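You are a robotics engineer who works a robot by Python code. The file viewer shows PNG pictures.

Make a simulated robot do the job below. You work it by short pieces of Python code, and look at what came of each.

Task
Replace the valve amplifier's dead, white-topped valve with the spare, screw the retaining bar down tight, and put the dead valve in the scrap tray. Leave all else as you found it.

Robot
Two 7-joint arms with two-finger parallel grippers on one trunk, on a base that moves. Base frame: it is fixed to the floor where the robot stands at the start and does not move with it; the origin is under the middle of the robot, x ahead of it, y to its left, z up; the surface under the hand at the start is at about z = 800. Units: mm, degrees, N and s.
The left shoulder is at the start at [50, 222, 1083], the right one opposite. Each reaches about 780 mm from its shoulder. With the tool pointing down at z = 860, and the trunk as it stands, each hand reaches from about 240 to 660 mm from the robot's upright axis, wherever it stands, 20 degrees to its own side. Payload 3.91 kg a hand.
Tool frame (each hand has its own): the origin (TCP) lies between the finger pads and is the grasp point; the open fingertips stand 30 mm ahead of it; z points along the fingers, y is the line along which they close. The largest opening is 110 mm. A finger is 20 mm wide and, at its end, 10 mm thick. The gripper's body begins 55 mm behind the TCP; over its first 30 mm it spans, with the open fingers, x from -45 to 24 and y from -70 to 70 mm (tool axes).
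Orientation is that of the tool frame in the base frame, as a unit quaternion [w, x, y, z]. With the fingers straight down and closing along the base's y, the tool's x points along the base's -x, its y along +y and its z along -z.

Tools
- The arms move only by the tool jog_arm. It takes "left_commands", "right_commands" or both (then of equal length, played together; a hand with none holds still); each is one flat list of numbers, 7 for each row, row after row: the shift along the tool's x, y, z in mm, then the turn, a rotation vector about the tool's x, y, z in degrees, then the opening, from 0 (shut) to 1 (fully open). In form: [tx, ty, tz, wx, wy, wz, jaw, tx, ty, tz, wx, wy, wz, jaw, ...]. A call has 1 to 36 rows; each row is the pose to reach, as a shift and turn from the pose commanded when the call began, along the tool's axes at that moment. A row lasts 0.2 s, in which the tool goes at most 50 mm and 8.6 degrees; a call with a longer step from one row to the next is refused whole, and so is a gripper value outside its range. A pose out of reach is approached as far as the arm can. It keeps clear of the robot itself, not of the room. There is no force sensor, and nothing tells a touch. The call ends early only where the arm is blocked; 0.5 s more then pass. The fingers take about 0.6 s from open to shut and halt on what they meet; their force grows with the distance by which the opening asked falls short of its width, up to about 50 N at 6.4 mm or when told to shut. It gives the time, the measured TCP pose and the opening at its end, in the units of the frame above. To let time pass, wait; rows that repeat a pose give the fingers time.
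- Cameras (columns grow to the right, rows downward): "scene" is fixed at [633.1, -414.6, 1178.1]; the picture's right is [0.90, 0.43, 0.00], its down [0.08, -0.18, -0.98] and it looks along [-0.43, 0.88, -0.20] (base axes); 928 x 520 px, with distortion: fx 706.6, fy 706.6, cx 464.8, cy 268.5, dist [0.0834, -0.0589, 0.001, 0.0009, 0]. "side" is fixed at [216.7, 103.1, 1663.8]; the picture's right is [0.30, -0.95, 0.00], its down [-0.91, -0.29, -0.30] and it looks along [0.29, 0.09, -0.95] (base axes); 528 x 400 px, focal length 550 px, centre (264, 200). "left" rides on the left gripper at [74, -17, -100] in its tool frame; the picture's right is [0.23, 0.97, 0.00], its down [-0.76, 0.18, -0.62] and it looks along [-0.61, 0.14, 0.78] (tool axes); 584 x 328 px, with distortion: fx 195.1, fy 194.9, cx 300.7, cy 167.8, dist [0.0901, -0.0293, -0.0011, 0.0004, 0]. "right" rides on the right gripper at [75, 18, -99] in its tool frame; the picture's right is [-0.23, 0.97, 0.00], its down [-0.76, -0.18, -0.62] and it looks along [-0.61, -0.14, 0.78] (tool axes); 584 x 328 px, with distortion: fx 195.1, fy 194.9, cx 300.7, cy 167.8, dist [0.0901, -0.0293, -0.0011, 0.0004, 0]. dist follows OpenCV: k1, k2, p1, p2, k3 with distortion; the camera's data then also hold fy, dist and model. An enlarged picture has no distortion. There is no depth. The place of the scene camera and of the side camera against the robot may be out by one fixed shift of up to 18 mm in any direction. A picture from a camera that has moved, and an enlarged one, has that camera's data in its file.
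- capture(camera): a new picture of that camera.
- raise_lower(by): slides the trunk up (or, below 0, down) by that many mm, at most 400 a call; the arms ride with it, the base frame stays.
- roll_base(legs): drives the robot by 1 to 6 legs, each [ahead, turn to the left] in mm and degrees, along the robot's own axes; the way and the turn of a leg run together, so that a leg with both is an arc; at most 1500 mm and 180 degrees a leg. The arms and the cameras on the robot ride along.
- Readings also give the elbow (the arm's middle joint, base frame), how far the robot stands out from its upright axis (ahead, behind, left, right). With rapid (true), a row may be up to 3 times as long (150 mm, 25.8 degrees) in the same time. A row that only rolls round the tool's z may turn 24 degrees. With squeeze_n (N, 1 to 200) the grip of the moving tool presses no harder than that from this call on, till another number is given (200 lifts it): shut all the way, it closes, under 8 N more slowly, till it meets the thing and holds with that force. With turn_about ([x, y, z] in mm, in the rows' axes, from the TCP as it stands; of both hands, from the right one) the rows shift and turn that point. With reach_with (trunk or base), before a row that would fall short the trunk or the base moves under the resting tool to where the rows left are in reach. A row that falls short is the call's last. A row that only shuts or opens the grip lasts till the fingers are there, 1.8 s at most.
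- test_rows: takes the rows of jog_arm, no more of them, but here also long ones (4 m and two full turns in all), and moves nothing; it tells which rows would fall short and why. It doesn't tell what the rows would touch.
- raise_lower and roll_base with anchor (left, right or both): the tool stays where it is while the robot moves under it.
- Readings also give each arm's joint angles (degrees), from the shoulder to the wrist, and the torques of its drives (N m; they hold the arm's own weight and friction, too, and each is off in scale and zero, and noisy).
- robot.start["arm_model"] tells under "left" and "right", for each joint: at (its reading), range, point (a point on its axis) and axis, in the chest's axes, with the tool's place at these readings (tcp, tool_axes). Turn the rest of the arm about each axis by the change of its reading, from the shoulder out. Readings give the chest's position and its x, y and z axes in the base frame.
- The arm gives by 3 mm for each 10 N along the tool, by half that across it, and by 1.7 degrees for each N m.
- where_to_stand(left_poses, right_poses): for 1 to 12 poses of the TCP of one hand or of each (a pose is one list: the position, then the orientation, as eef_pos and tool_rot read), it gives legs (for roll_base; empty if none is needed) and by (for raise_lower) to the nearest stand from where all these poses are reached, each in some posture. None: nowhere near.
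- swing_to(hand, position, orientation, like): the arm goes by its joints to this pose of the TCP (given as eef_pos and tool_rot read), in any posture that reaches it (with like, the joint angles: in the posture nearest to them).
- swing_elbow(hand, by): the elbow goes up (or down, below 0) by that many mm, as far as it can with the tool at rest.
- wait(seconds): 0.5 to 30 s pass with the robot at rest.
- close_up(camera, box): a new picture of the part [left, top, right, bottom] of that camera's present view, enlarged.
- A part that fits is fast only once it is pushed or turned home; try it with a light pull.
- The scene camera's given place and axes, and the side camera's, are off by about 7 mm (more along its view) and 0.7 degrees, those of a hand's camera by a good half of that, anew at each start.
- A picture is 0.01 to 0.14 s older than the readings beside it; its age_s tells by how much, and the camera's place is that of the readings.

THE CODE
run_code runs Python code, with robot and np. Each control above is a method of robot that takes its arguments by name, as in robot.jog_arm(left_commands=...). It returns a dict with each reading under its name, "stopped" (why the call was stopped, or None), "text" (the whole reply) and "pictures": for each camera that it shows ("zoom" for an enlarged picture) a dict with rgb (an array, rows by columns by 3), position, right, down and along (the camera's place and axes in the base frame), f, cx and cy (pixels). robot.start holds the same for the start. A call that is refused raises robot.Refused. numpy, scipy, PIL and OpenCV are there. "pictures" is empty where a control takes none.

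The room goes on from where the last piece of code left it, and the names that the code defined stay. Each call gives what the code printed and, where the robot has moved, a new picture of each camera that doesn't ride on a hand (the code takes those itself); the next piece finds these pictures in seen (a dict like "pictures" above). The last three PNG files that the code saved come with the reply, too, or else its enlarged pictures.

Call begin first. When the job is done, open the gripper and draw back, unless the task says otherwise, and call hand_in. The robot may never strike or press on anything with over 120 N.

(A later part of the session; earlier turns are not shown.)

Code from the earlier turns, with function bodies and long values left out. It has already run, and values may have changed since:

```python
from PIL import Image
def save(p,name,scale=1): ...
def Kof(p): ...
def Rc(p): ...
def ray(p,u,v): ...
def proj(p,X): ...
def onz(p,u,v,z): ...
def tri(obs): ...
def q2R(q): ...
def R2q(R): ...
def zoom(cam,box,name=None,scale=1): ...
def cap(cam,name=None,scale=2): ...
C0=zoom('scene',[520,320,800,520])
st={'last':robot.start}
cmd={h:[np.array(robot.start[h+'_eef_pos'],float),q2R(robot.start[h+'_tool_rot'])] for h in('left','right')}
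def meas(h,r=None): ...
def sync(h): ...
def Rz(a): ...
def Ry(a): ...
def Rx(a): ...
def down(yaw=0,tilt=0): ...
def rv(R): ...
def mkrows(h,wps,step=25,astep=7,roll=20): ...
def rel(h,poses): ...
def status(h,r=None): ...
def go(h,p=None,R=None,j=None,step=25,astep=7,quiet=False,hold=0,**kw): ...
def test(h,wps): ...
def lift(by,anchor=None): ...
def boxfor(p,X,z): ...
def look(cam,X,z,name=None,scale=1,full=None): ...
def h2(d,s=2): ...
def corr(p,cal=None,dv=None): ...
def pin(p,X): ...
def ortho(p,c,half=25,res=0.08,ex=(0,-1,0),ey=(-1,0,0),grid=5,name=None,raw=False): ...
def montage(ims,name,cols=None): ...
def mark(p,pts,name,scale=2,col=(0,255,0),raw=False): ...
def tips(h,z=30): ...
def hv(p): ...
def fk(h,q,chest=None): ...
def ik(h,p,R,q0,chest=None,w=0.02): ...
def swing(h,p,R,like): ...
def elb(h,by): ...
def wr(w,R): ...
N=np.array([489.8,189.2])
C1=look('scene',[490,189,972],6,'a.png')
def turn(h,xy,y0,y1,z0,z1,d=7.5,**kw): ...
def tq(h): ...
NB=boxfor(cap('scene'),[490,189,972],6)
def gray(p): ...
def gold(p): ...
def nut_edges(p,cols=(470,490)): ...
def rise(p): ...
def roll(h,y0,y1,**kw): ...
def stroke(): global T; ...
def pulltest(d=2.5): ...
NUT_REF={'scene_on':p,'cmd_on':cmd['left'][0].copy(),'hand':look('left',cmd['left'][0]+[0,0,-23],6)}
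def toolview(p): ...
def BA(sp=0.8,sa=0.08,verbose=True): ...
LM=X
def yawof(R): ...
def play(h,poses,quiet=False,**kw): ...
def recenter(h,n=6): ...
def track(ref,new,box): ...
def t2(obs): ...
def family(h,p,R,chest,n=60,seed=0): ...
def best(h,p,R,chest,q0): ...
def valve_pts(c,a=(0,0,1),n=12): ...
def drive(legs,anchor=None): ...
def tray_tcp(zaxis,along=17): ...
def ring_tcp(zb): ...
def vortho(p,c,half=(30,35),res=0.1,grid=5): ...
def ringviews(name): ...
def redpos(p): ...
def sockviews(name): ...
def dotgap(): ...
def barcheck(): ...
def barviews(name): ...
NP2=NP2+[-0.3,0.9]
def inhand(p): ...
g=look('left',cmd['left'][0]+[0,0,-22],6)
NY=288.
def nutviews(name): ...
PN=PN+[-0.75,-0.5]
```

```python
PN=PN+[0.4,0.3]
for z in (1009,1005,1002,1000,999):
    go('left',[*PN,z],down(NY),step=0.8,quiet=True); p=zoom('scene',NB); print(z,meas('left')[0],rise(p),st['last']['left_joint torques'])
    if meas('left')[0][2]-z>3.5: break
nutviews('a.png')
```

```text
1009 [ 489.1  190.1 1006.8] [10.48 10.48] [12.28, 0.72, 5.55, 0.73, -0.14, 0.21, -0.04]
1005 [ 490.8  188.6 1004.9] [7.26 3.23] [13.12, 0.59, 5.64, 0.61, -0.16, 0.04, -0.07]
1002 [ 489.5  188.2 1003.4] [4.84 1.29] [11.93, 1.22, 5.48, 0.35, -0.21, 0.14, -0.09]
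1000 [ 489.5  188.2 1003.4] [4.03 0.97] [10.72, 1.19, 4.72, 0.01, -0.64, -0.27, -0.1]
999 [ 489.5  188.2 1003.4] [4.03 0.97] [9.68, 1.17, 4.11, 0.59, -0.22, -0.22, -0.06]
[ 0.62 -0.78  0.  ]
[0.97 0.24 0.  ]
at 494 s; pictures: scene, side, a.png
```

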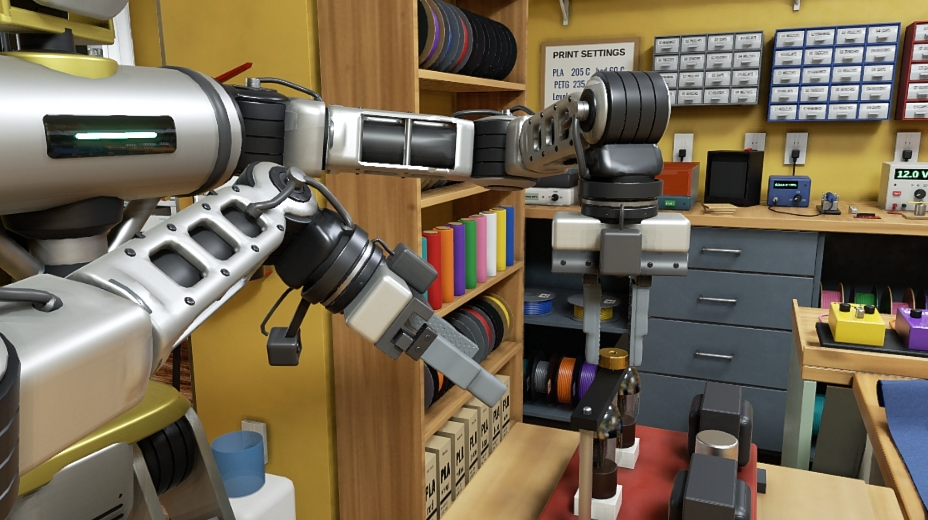

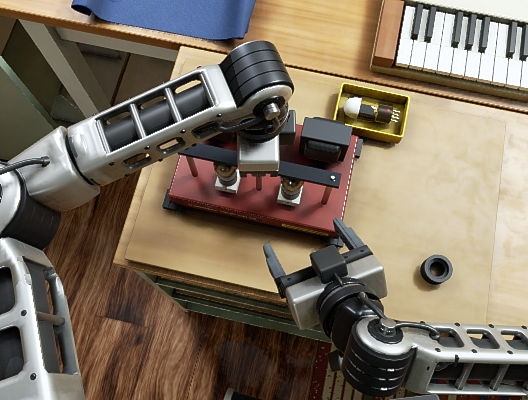

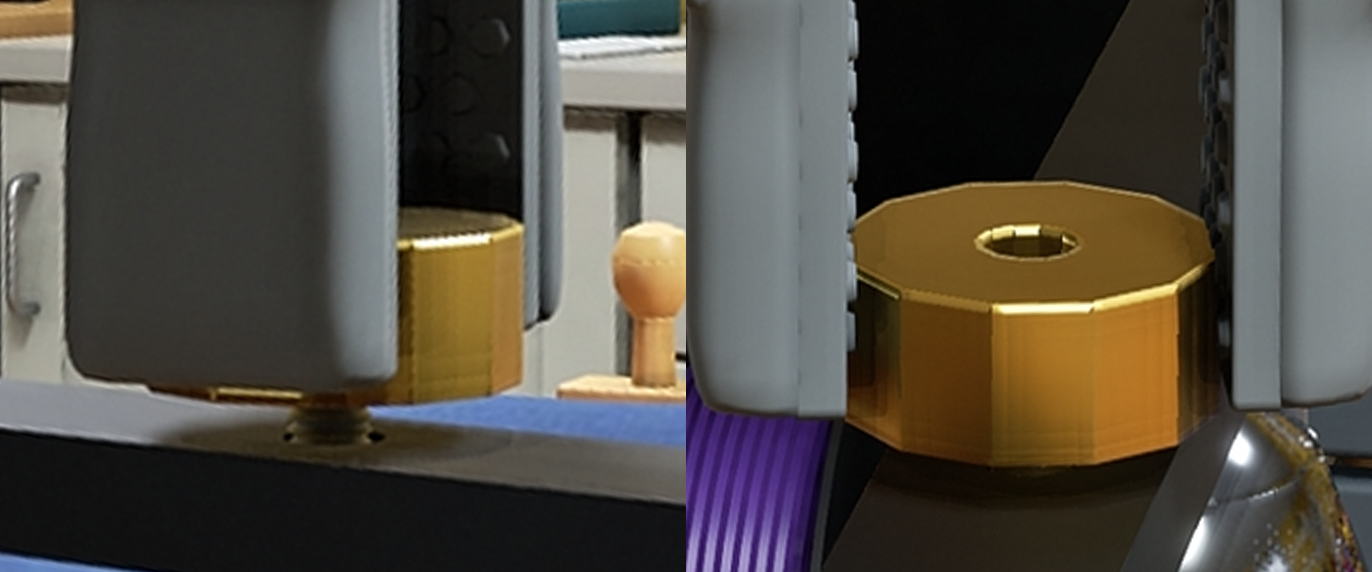

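```python
go('right',[350,40,995],down(38,50),step=15,quiet=True)
N=np.array([490.0,189.4])
go('left',[*N,1000.3],down(NY),step=1,quiet=True)
turn('left',N,288,198,1000.3,1000.05,d=8); print(rise(zoom('scene',NB)),st['last']['left_joint torques'])
turn('left',N,198,108,1000.05,999.8,d=10); print(rise(zoom('scene',NB)),st['last']['left_joint torques'])
turn('left',N,108,-12,999.8,999.5,d=10); p=zoom('scene',NB); print(rise(p),st['last']['left_joint torques'])
go('left',[*N,1003.5],step=1); p2=zoom('scene',NB,'a.png'); print('pull',rise(p2),st['last']['left_joint torques'])
go('left',[*N,1000],step=1.5,quiet=True)
TT=300.
```

```text
left t 499.6 pos [ 489.5  188.3 1003.2] err [-0.5  -1.1   3.15] rerr [-0.1  -0.13 -0.05] open 25.2 q [ 83.  40. -77.  92. -95.  99.  69.] stop None
[-17.9   -1.94] [10.84, 2.01, 4.36, 0.54, -0.16, 0.33, -0.12]
left t 501.7 pos [ 489.4  188.2 1002.9] err [-0.6 -1.2  3.1] rerr [-0.23 -0.12  0.23] open 25.2 q [ 84.  40. -79.  92. -94.  97. -20.] stop None
[3.55 0.97] [10.86, 0.42, 4.44, 0.37, -0.04, 0.16, -0.09]
left t 504.4 pos [ 489.8  189.  1000.8] err [-0.2 -0.4  1.3] rerr [-0.25 -0.2  -0.17] open 25.2 q [  85.   41.  -80.   92.  -93.   97. -141.] stop None
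[-16.77   0.97] [10.77, 1.6, 4.26, 0.77, -0.18, 0.32, -0.09]
left t 505.2 pos [ 489.9  189.  1000.8] err [-0.1 -0.4 -2.7] rerr [-0.15 -0.33 -0.06] open 25.2 q [  84.   41.  -80.   93.  -94.   96. -141.] stop None
pull [-16.77   0.97] [13.72, 1.53, 6.64, 1.19, 0.22, 0.4, 0.02]
at 506 s; pictures: scene, side, a.png
```

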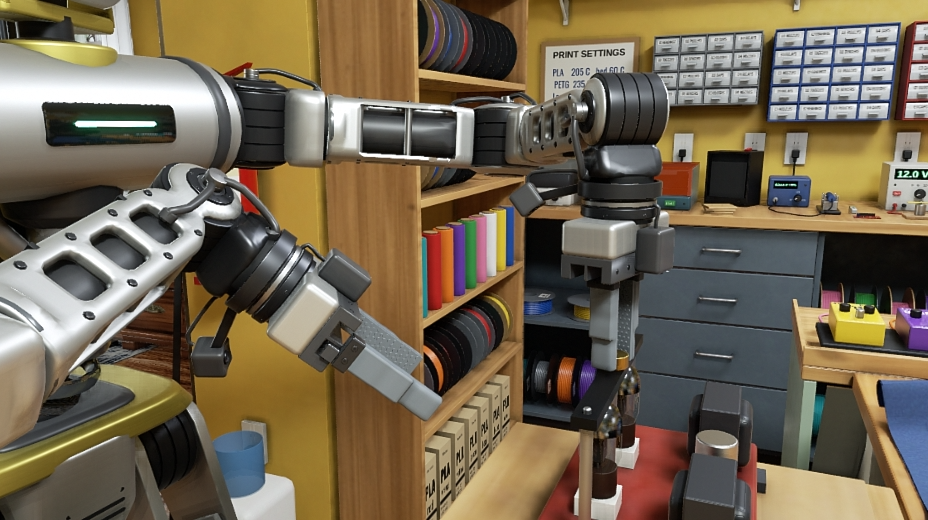

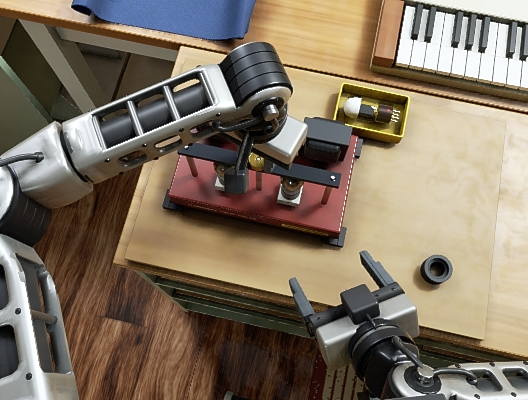

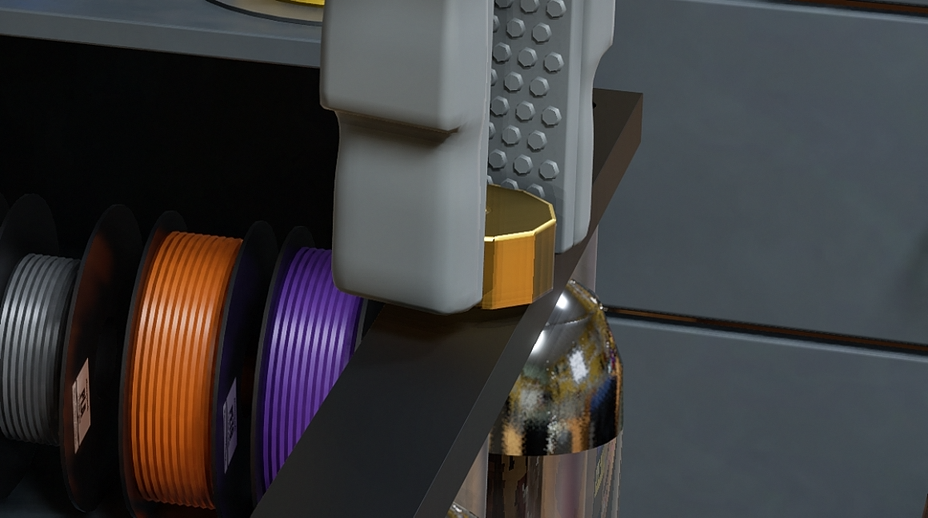

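```python
def regrip(y0,y1=288.):
    go('left',j=0.38,hold=1,quiet=True)
    z=997.2+max(0,4-TT/360)
    go('left',[*N,z+0.6],quiet=True)
    roll('left',y0,y1,quiet=True)
    go('left',[*N,z],quiet=True)
    p=zoom('scene',NB); print('TT',TT,'rise',rise(p)[0],'expected',round(4.03-TT/360,2))
    go('left',j=0,hold=1,quiet=True); return z
for i in range(3):
    z=regrip(-12)
    turn('left',N,288,-12,z,z-300/360-0.3,d=12); TT+=300; tq('left')
z=regrip(-12); p=zoom('scene',NB,'a.png')
```

```text
TT 300.0 rise 3.225806451612903 expected 3.2
left t 519.0 pos [491.2 189.1 997.6] err [ 1.2  -0.3  -1.63] rerr [0.13 0.1  0.07] open 25.4 q [  83.   40.  -79.   92.  -95.   96. -141.] stop None
   tq [14.27, 1.45, 6.51, 0.98, -0.35, -0.06, -0.11]
TT 600.0 rise 2.4193548387096775 expected 2.36
left t 531.4 pos [489.3 189.5 998.1] err [-0.7  0.1 -0.3] rerr [0.01 0.11 0.07] open 25.2 q [  82.   40.  -79.   92.  -95.   97. -141.] stop None
   tq [12.26, 0.9, 5.38, 0.47, -0.44, -0.64, -0.08]
TT 900.0 rise 1.6129032258064515 expected 1.53
left t 543.3 pos [489.6 188.  999. ] err [-0.4  -1.4   1.43] rerr [-0.01 -0.11 -0.05] open 25.0 q [  83.   40.  -79.   92.  -95.   96. -141.] stop None
   tq [11.09, 0.5, 4.64, 1.51, 0.5, 0.14, -0.08]
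TT 1200.0 rise 0.6451612903225806 expected 0.7
at 550 s; pictures: scene, side, a.png
```

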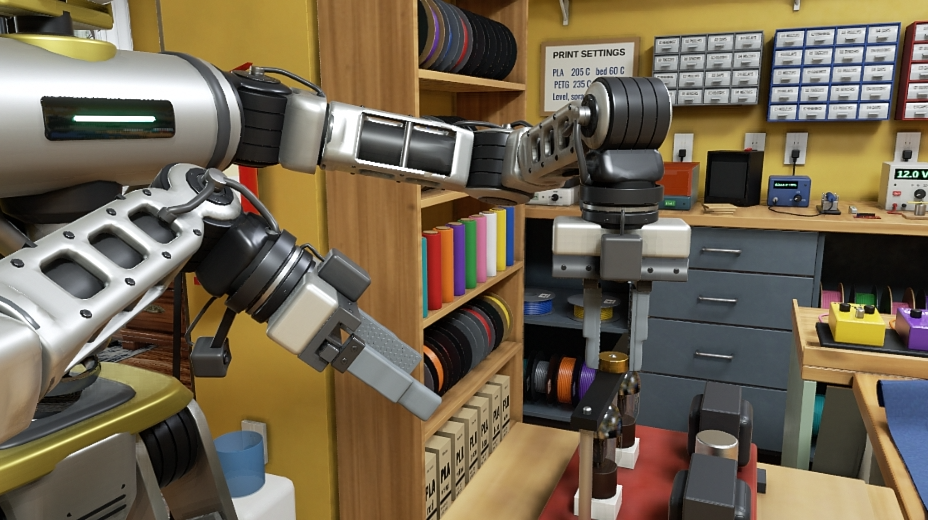

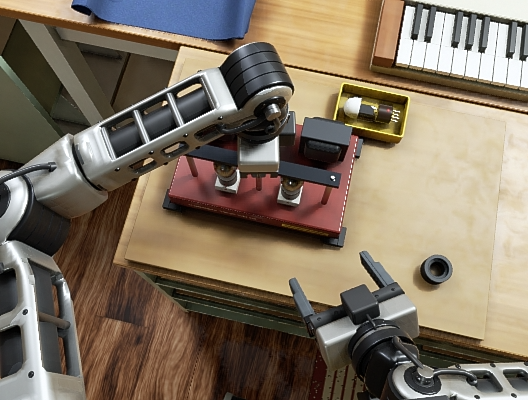

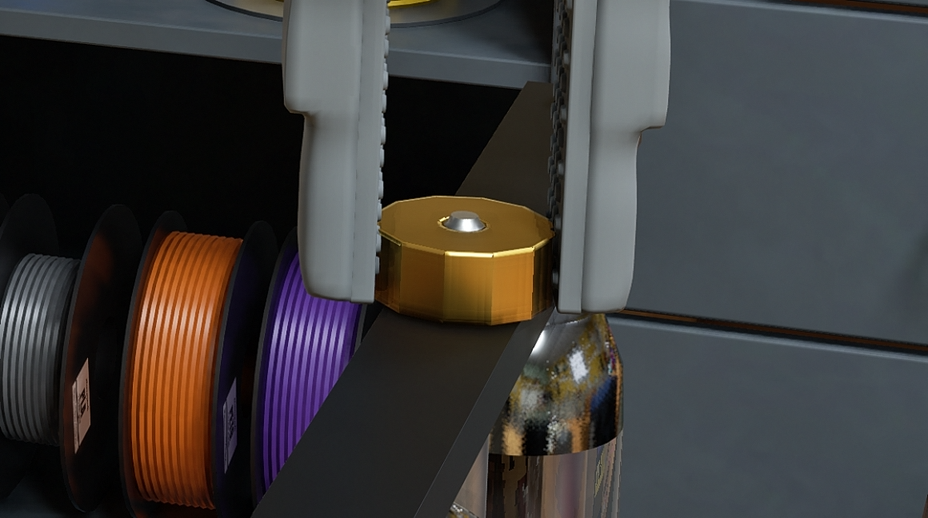

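```python
turn('left',N,288,108,z,z-0.6,d=12); y=108.; zz=z-0.6
log=[]
while y>-10:
    turn('left',N,y,y-8,zz,zz-0.02,d=4,quiet=True); y-=8; zz-=0.02
    r=st['last']; t7=r['left_joint torques'][6]; lag=(yawof(meas('left')[1])-y+180)%360-180
    print(y,'TT',TT+288-y,'t7',t7,'lag',round(lag,2),'open',r['left_opening'])
    if t7<-0.4 or r['left_opening']>26.0: break
g=look('left',cmd['left'][0]+[0,0,-22],6); inhand(g).save('a.png'); p=zoom('scene',NB,'b.png')
```

```text
left t 553.5 pos [490.  189.  997.8] err [ 0.   -0.4   0.53] rerr [ 0.25 -0.04 -0.02] open 25.3 q [ 80.  40. -75.  92. -98.  99. -21.] stop None
100.0 TT 1388.0 t7 -0.09 lag 0.23 open 25.3
92.0 TT 1396.0 t7 -0.09 lag -0.06 open 25.3
84.0 TT 1404.0 t7 -0.1 lag -0.0 open 25.3
76.0 TT 1412.0 t7 -0.12 lag 0.03 open 25.3
68.0 TT 1420.0 t7 -0.14 lag -0.02 open 25.3
60.0 TT 1428.0 t7 -0.19 lag 0.41 open 25.3
52.0 TT 1436.0 t7 -0.21 lag 0.21 open 25.3
44.0 TT 1444.0 t7 -0.24 lag 0.31 open 25.3
36.0 TT 1452.0 t7 -0.28 lag 0.47 open 25.3
28.0 TT 1460.0 t7 -0.32 lag 0.49 open 25.3
20.0 TT 1468.0 t7 -0.34 lag 0.62 open 25.3
12.0 TT 1476.0 t7 -0.38 lag 0.52 open 25.3
4.0 TT 1484.0 t7 -0.41 lag 0.81 open 25.3
at 563 s; pictures: scene, side, a.png, b.png
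```

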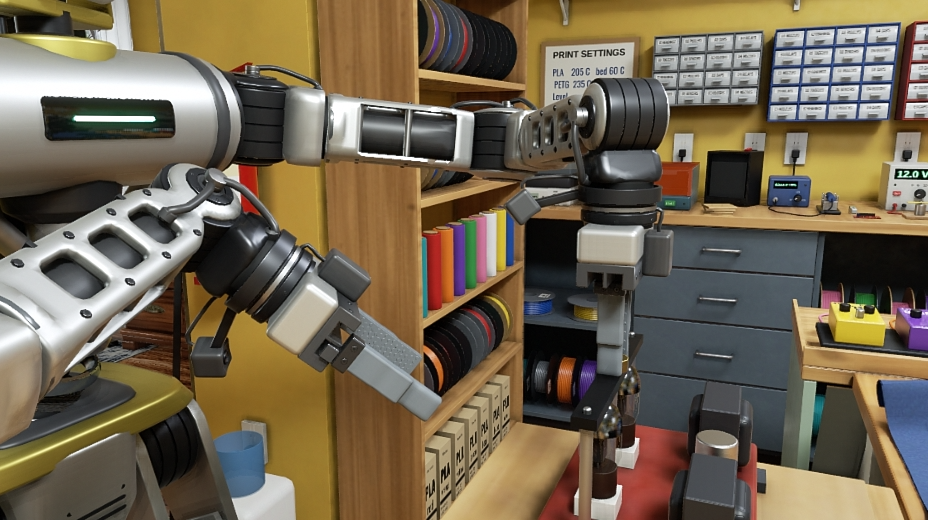

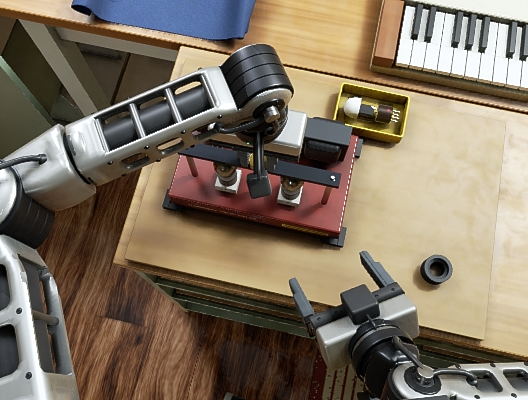

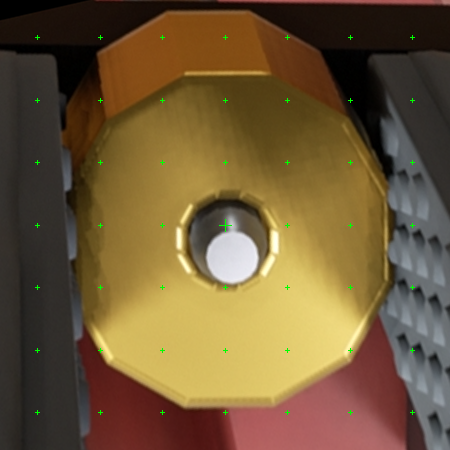

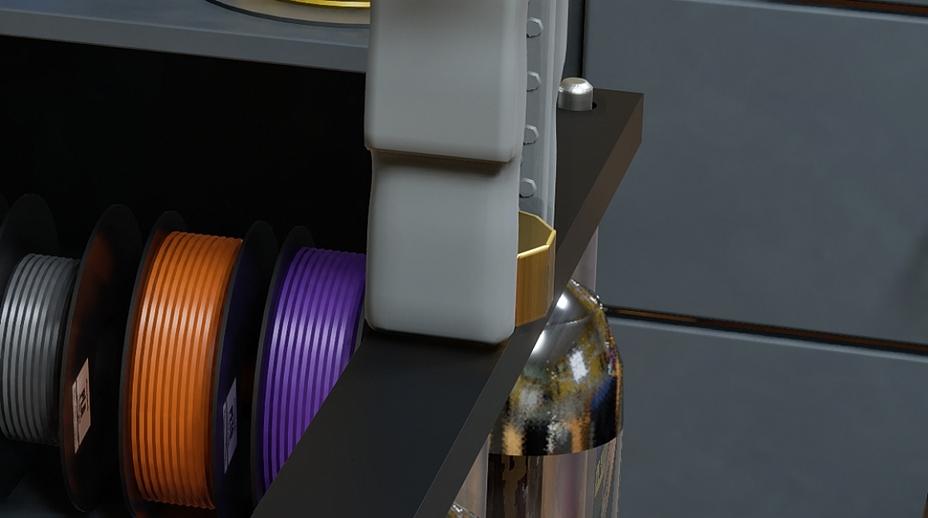

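```python
TT=1484.
z=regrip(4,154.8); y=154.8
g0=look('left',cmd['left'][0]+[0,0,-22],6)
while y>60:
    turn('left',N,y,y-7,z,z,d=3.5,quiet=True); y-=7; TT+=7
    r=st['last']; t7=r['left_joint torques'][6]; lag=(yawof(meas('left')[1])-y+180)%360-180
    print(round(y,1),'TT',TT,'t7',t7,'lag',round(lag,2),'open',r['left_opening'])
    if t7<-0.68 or r['left_opening']>26.2: break
g=look('left',cmd['left'][0]+[0,0,-22],6); montage([inhand(g0),inhand(g)],'a.png'); p=zoom('scene',NB,'b.png'); print(rise(p))
```

```text
TT 1484.0 rise -0.16129032258064516 expected -0.09
147.8 TT 1491.0 t7 -0.43 lag 0.99 open 25.2
140.8 TT 1498.0 t7 -0.46 lag 0.55 open 25.2
133.8 TT 1505.0 t7 -0.5 lag 0.92 open 25.2
126.8 TT 1512.0 t7 -0.51 lag 0.84 open 25.2
119.8 TT 1519.0 t7 -0.54 lag 0.97 open 25.2
112.8 TT 1526.0 t7 -0.57 lag 1.12 open 25.3
105.8 TT 1533.0 t7 -0.59 lag 0.78 open 25.3
98.8 TT 1540.0 t7 -0.61 lag 1.27 open 25.3
91.8 TT 1547.0 t7 -0.65 lag 0.95 open 25.3
84.8 TT 1554.0 t7 -0.54 lag 0.58 open 25.4
77.8 TT 1561.0 t7 -0.36 lag 0.75 open 25.6
70.8 TT 1568.0 t7 -0.18 lag 0.49 open 25.5
63.8 TT 1575.0 t7 -0.37 lag 0.88 open 25.2
56.8 TT 1582.0 t7 -0.59 lag 1.2 open 25.3
[-0.81  2.42]
at 578 s; pictures: scene, side, a.png, b.png
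```

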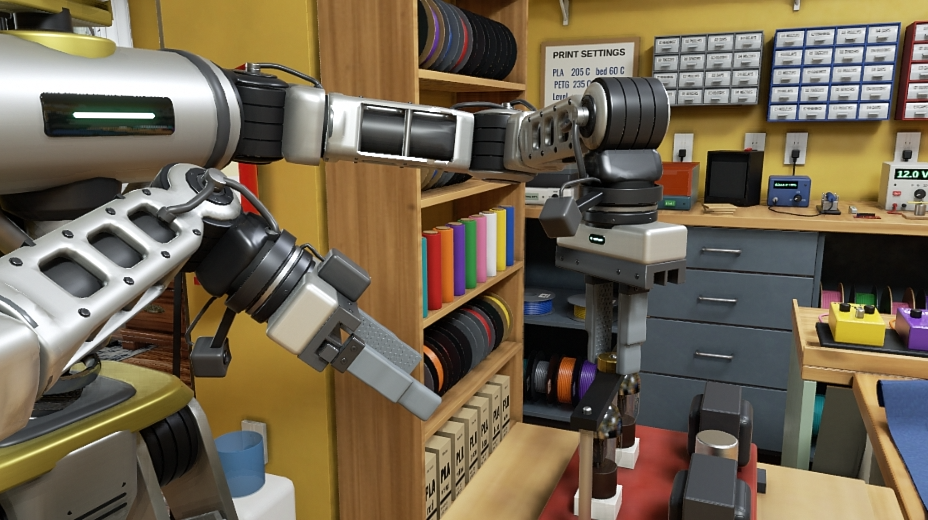

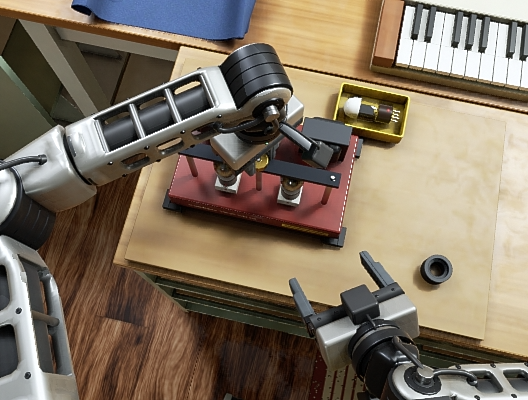

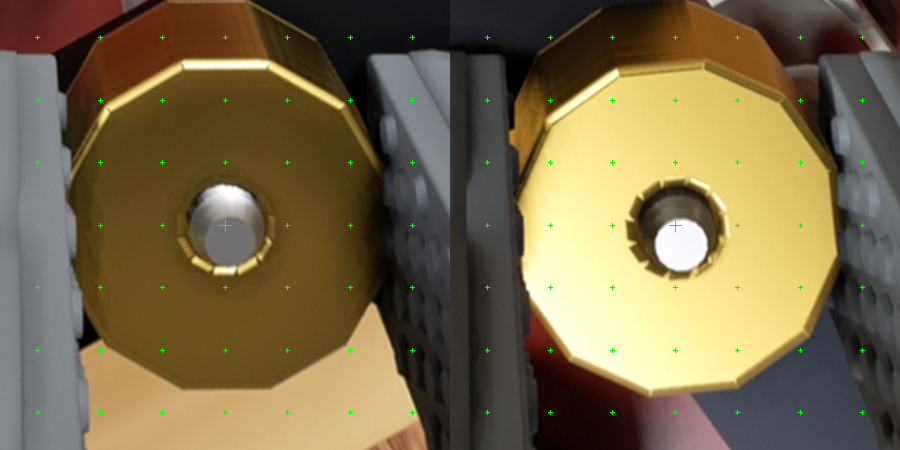

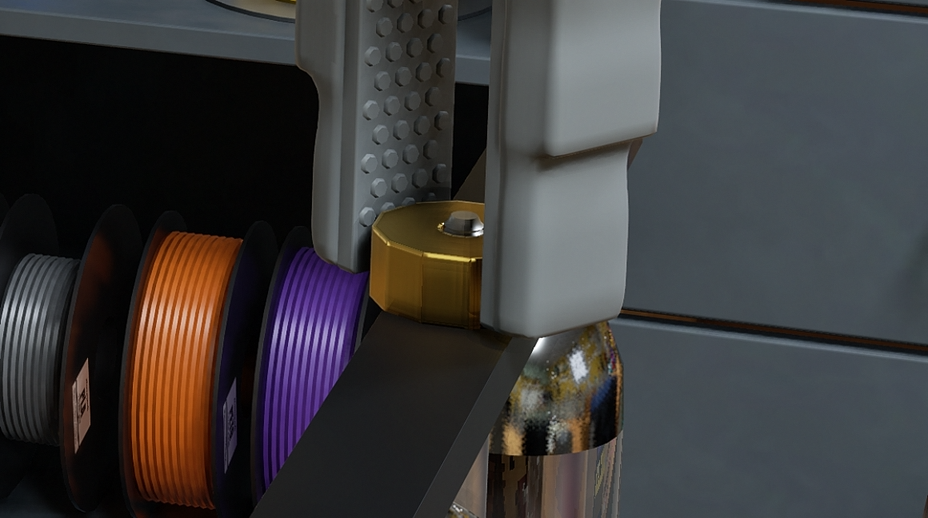

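```python
go('left',j=0.42,hold=2)
go('left',[*N,1070],step=10,quiet=True)
go('left',[400,330,1090],down(20),j=1.0)
go('right',[340,50,990],down(33,50),j=1.0,step=15,quiet=True)
r=robot.wait(seconds=3); st['last']=r
p=zoom('scene',NB); print('rise',rise(p))
c=zoom('scene',[520,320,800,520]); 
montage([Image.fromarray(x['rgb'][:,200:480].astype(np.uint8)).resize((420,780),Image.LANCZOS) for x in (C0,c)],'a.png')
gr=look('right',[490,175,925],2.2); Image.fromarray(gr['rgb'][::-1,::-1].astype(np.uint8)).resize((1168,656),Image.LANCZOS).save('b.png')
go('right',[340,-120,1020],down(20,30),quiet=True)
go('right',[330,-300,1060],down(0,0))
s=zoom('side',[140,60,480,310],'c.png',2)
```

```text
left t 579.4 pos [489.3 188.5 995.9] err [-0.7 -0.9 -1.3] rerr [-0.1  -0.05  0.17] open 46.3 q [ 80.  40. -77.  93. -97.  97. -72.] stop None
left t 583.3 pos [ 401.8  330.2 1090. ] err [1.8 0.2 0. ] rerr [-0.02  0.11  0.04] open 110.2 q [  86.   69.  -67.  109.  -85.  109. -119.] stop None
rise [-0.65 -0.16]
!! clock: 588.5
left_eef_pos: [402.2, 330.5, 1089.5]
left_tool_rot: [-0.001, -0.175, 0.985, 0.001]
left_opening: 110.2
left_joint angles: [88.7, 69.2, -70.5, 108.8, -84.3, 107.6, -119.3]
left_joint torques: [8.2, 0.86, 5.35, 0.02, -0.05, 0.08, -0.05]
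left_elbow: [180.8, 495.2, 1189.6]
right_eef_pos: [343.9, -57.4, 1008.2]
right_tool_rot: [0.31, -0.201, 0.927, 0.069]
right_opening: 110.0
right_joint angles: [65.0, 35.6, -75.1, 143.8, 41.1, -96.0, 71.9]
right_joint torques: [10.22, -1.84, 5.34, 1.28, -0.45, 0.09, 0.16]
right_elbow: [287.4, -381.9, 1086.2]
right hand out of reach, approached as far as the arm can: row 5 (row 5: joint 4 at its end (1 is at the shoulder); short by 13.0 mm and 2.0 degrees)
right joints allow a turn about the tool's z of: [130.0, -320.0]
trunk travel left (down, up): [-428.0, 55.0]
robot x, y, heading: [8.3, 1.4, -0.3]
stands out: [443.0, 293.0, 561.0, 444.0]
chest position: [7.2, 0.9, 1186.4]
chest axes: [[1.0, -0.0017, -0.0001], [0.0017, 1.0, -0.0003], [0.0001, 0.0003, 1.0]]
right t 588.5 pos [ 343.9  -57.4 1008.2] err [  3.9  62.6 -11.8] rerr [ 2.84 -6.43  4.51] open 110.0 q [ 65.  36. -75. 144.  41. -96.  72.] stop None
Traceback (most recent call last):
  File "code90", line 11, in <module>
    go('right',[340,-120,1020],down(20,30),quiet=True)
    ~~^^^^^^^^^^^^^^^^^^^^^^^^^^^^^^^^^^^^^^^^^^^^^^^^
  File "code4", line 51, in go
    return play(h,ps,quiet,**kw)
  File "code27", line 5, in play
    r=_play(h,poses,quiet,**kw); p,R=meas(h); ERR[h].append(np.r_[p-cmd[h][0],rv(R@cmd[h][1].T)]); return r
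  File "code4", line 45, in play
    print('!!',r['text']); status(h); raise RuntimeError('stopped')
                                      ^^^^^^^^^^^^^^^^^^^^^^^^^^^^^
RuntimeError: stopped
at 589 s; pictures: scene, side, a.png, b.png
```

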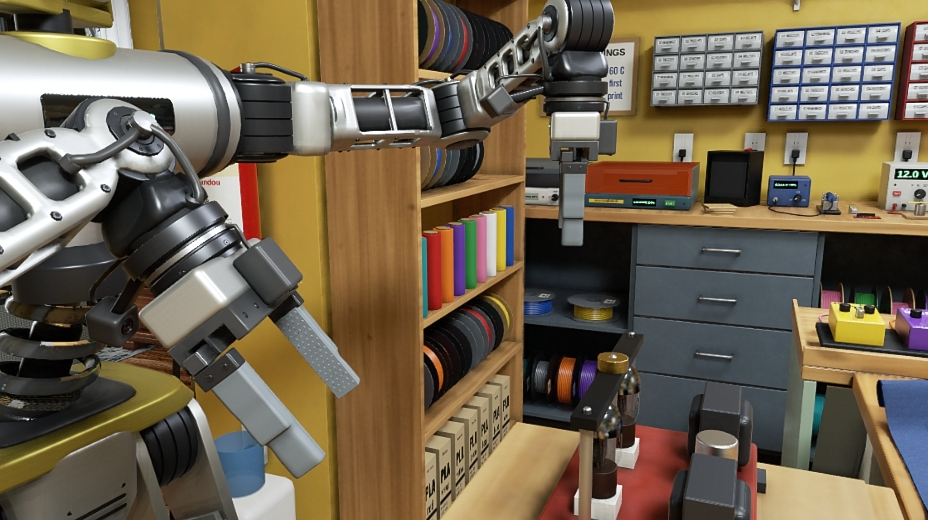

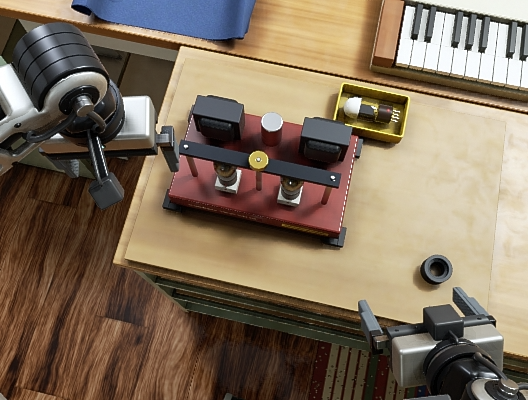

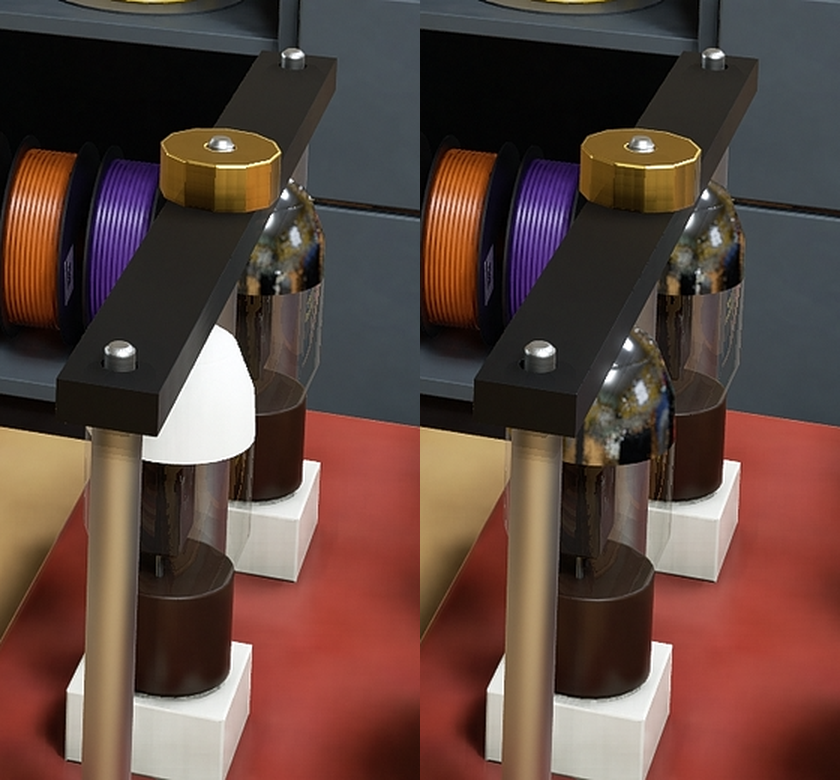

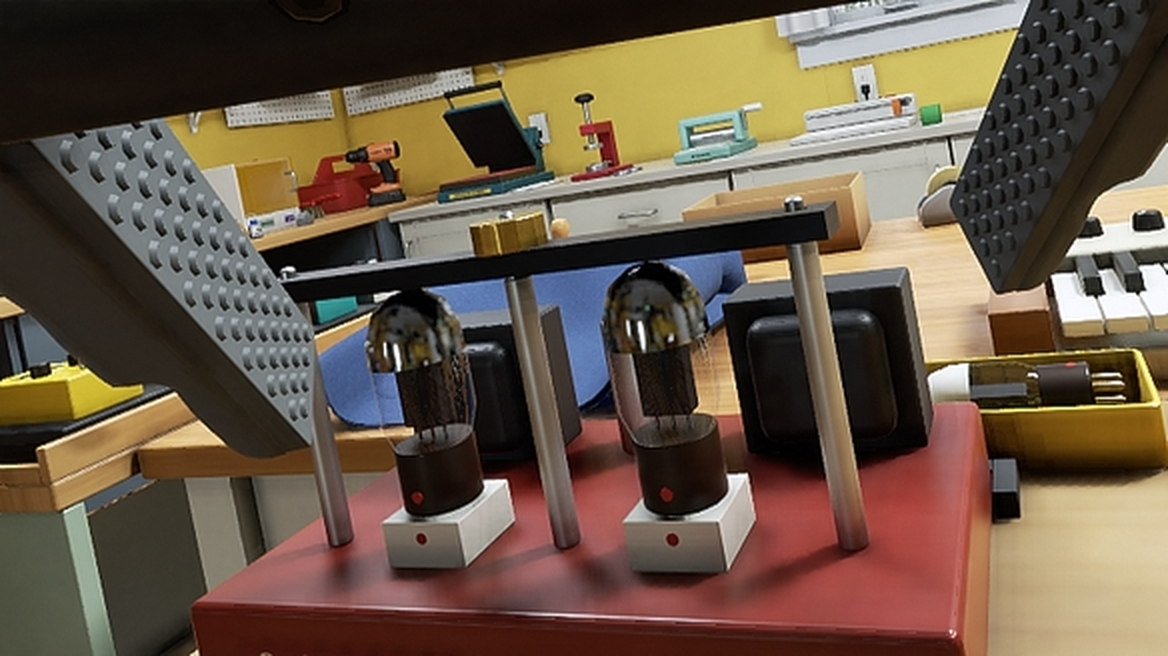

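```python
sync('right')
go('right',[400,-120,1040],down(20,10),quiet=True)
go('right',[370,-260,1070],down(0,0))
go('left',[340,380,1110],down(0))
r=robot.wait(seconds=3); st['last']=r
s=zoom('side',[140,60,480,310],'c.png',2)
p=zoom('scene',NB); montage([Image.fromarray(x['rgb'][120:400,330:660].astype(np.uint8)).resize((660,560),Image.LANCZOS) for x in (C1,p)],'a.png')
```

```text
right t 591.5 pos [ 367.5 -260.7 1068.1] err [-2.5 -0.7 -1.9] rerr [ 0.34 -0.    0.23] open 110.0 q [  80.   64.  -63.  121.   96. -107.   57.] stop None
left t 592.8 pos [ 339.2  380.8 1110.5] err [-0.8  0.8  0.5] rerr [-0.34  0.23 -0.23] open 110.2 q [  90.   84.  -67.  116.  -79.  111. -146.] stop None
at 596 s; pictures: scene, side, c.png, a.png
```

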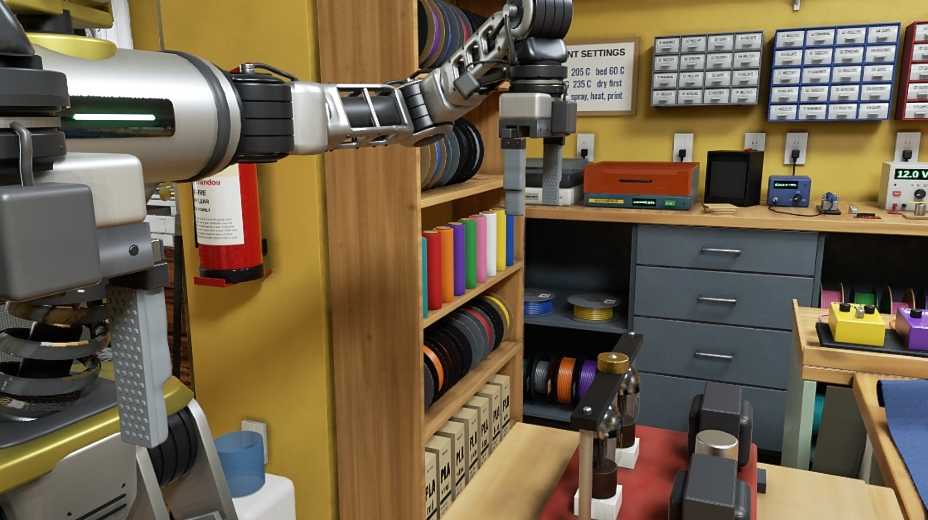

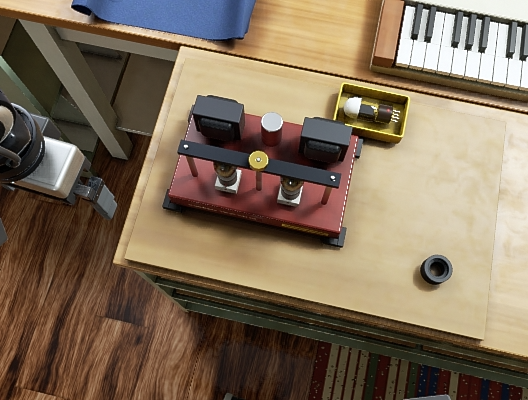

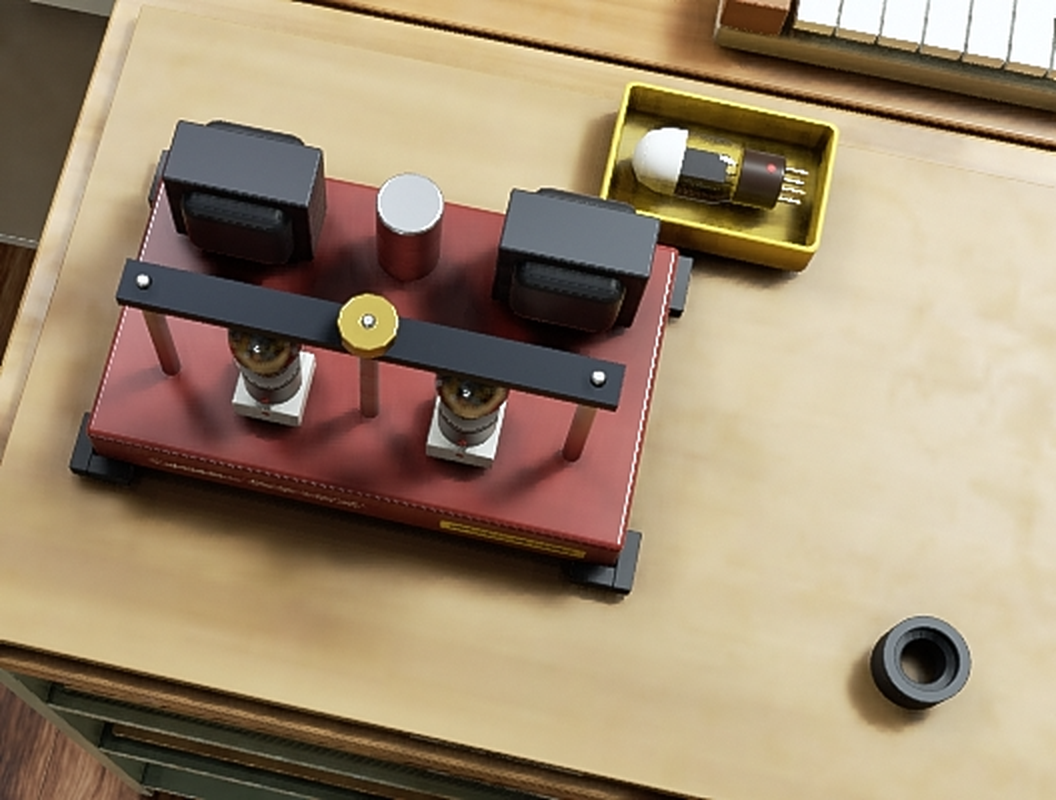

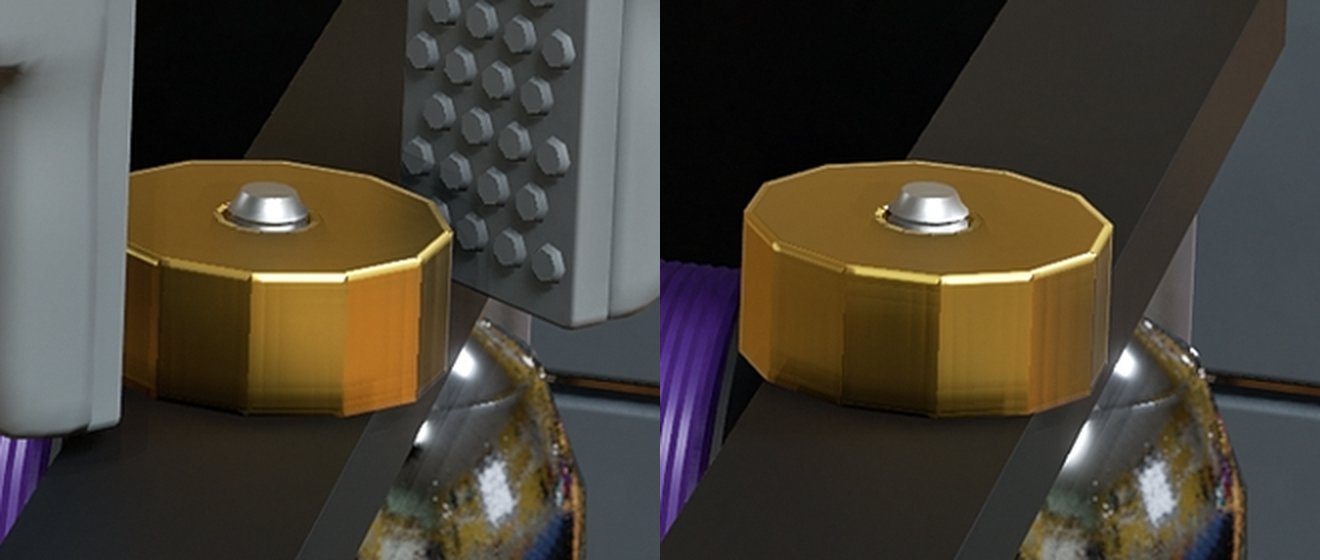

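Request:
hand_in()

```text
Handed in.
```

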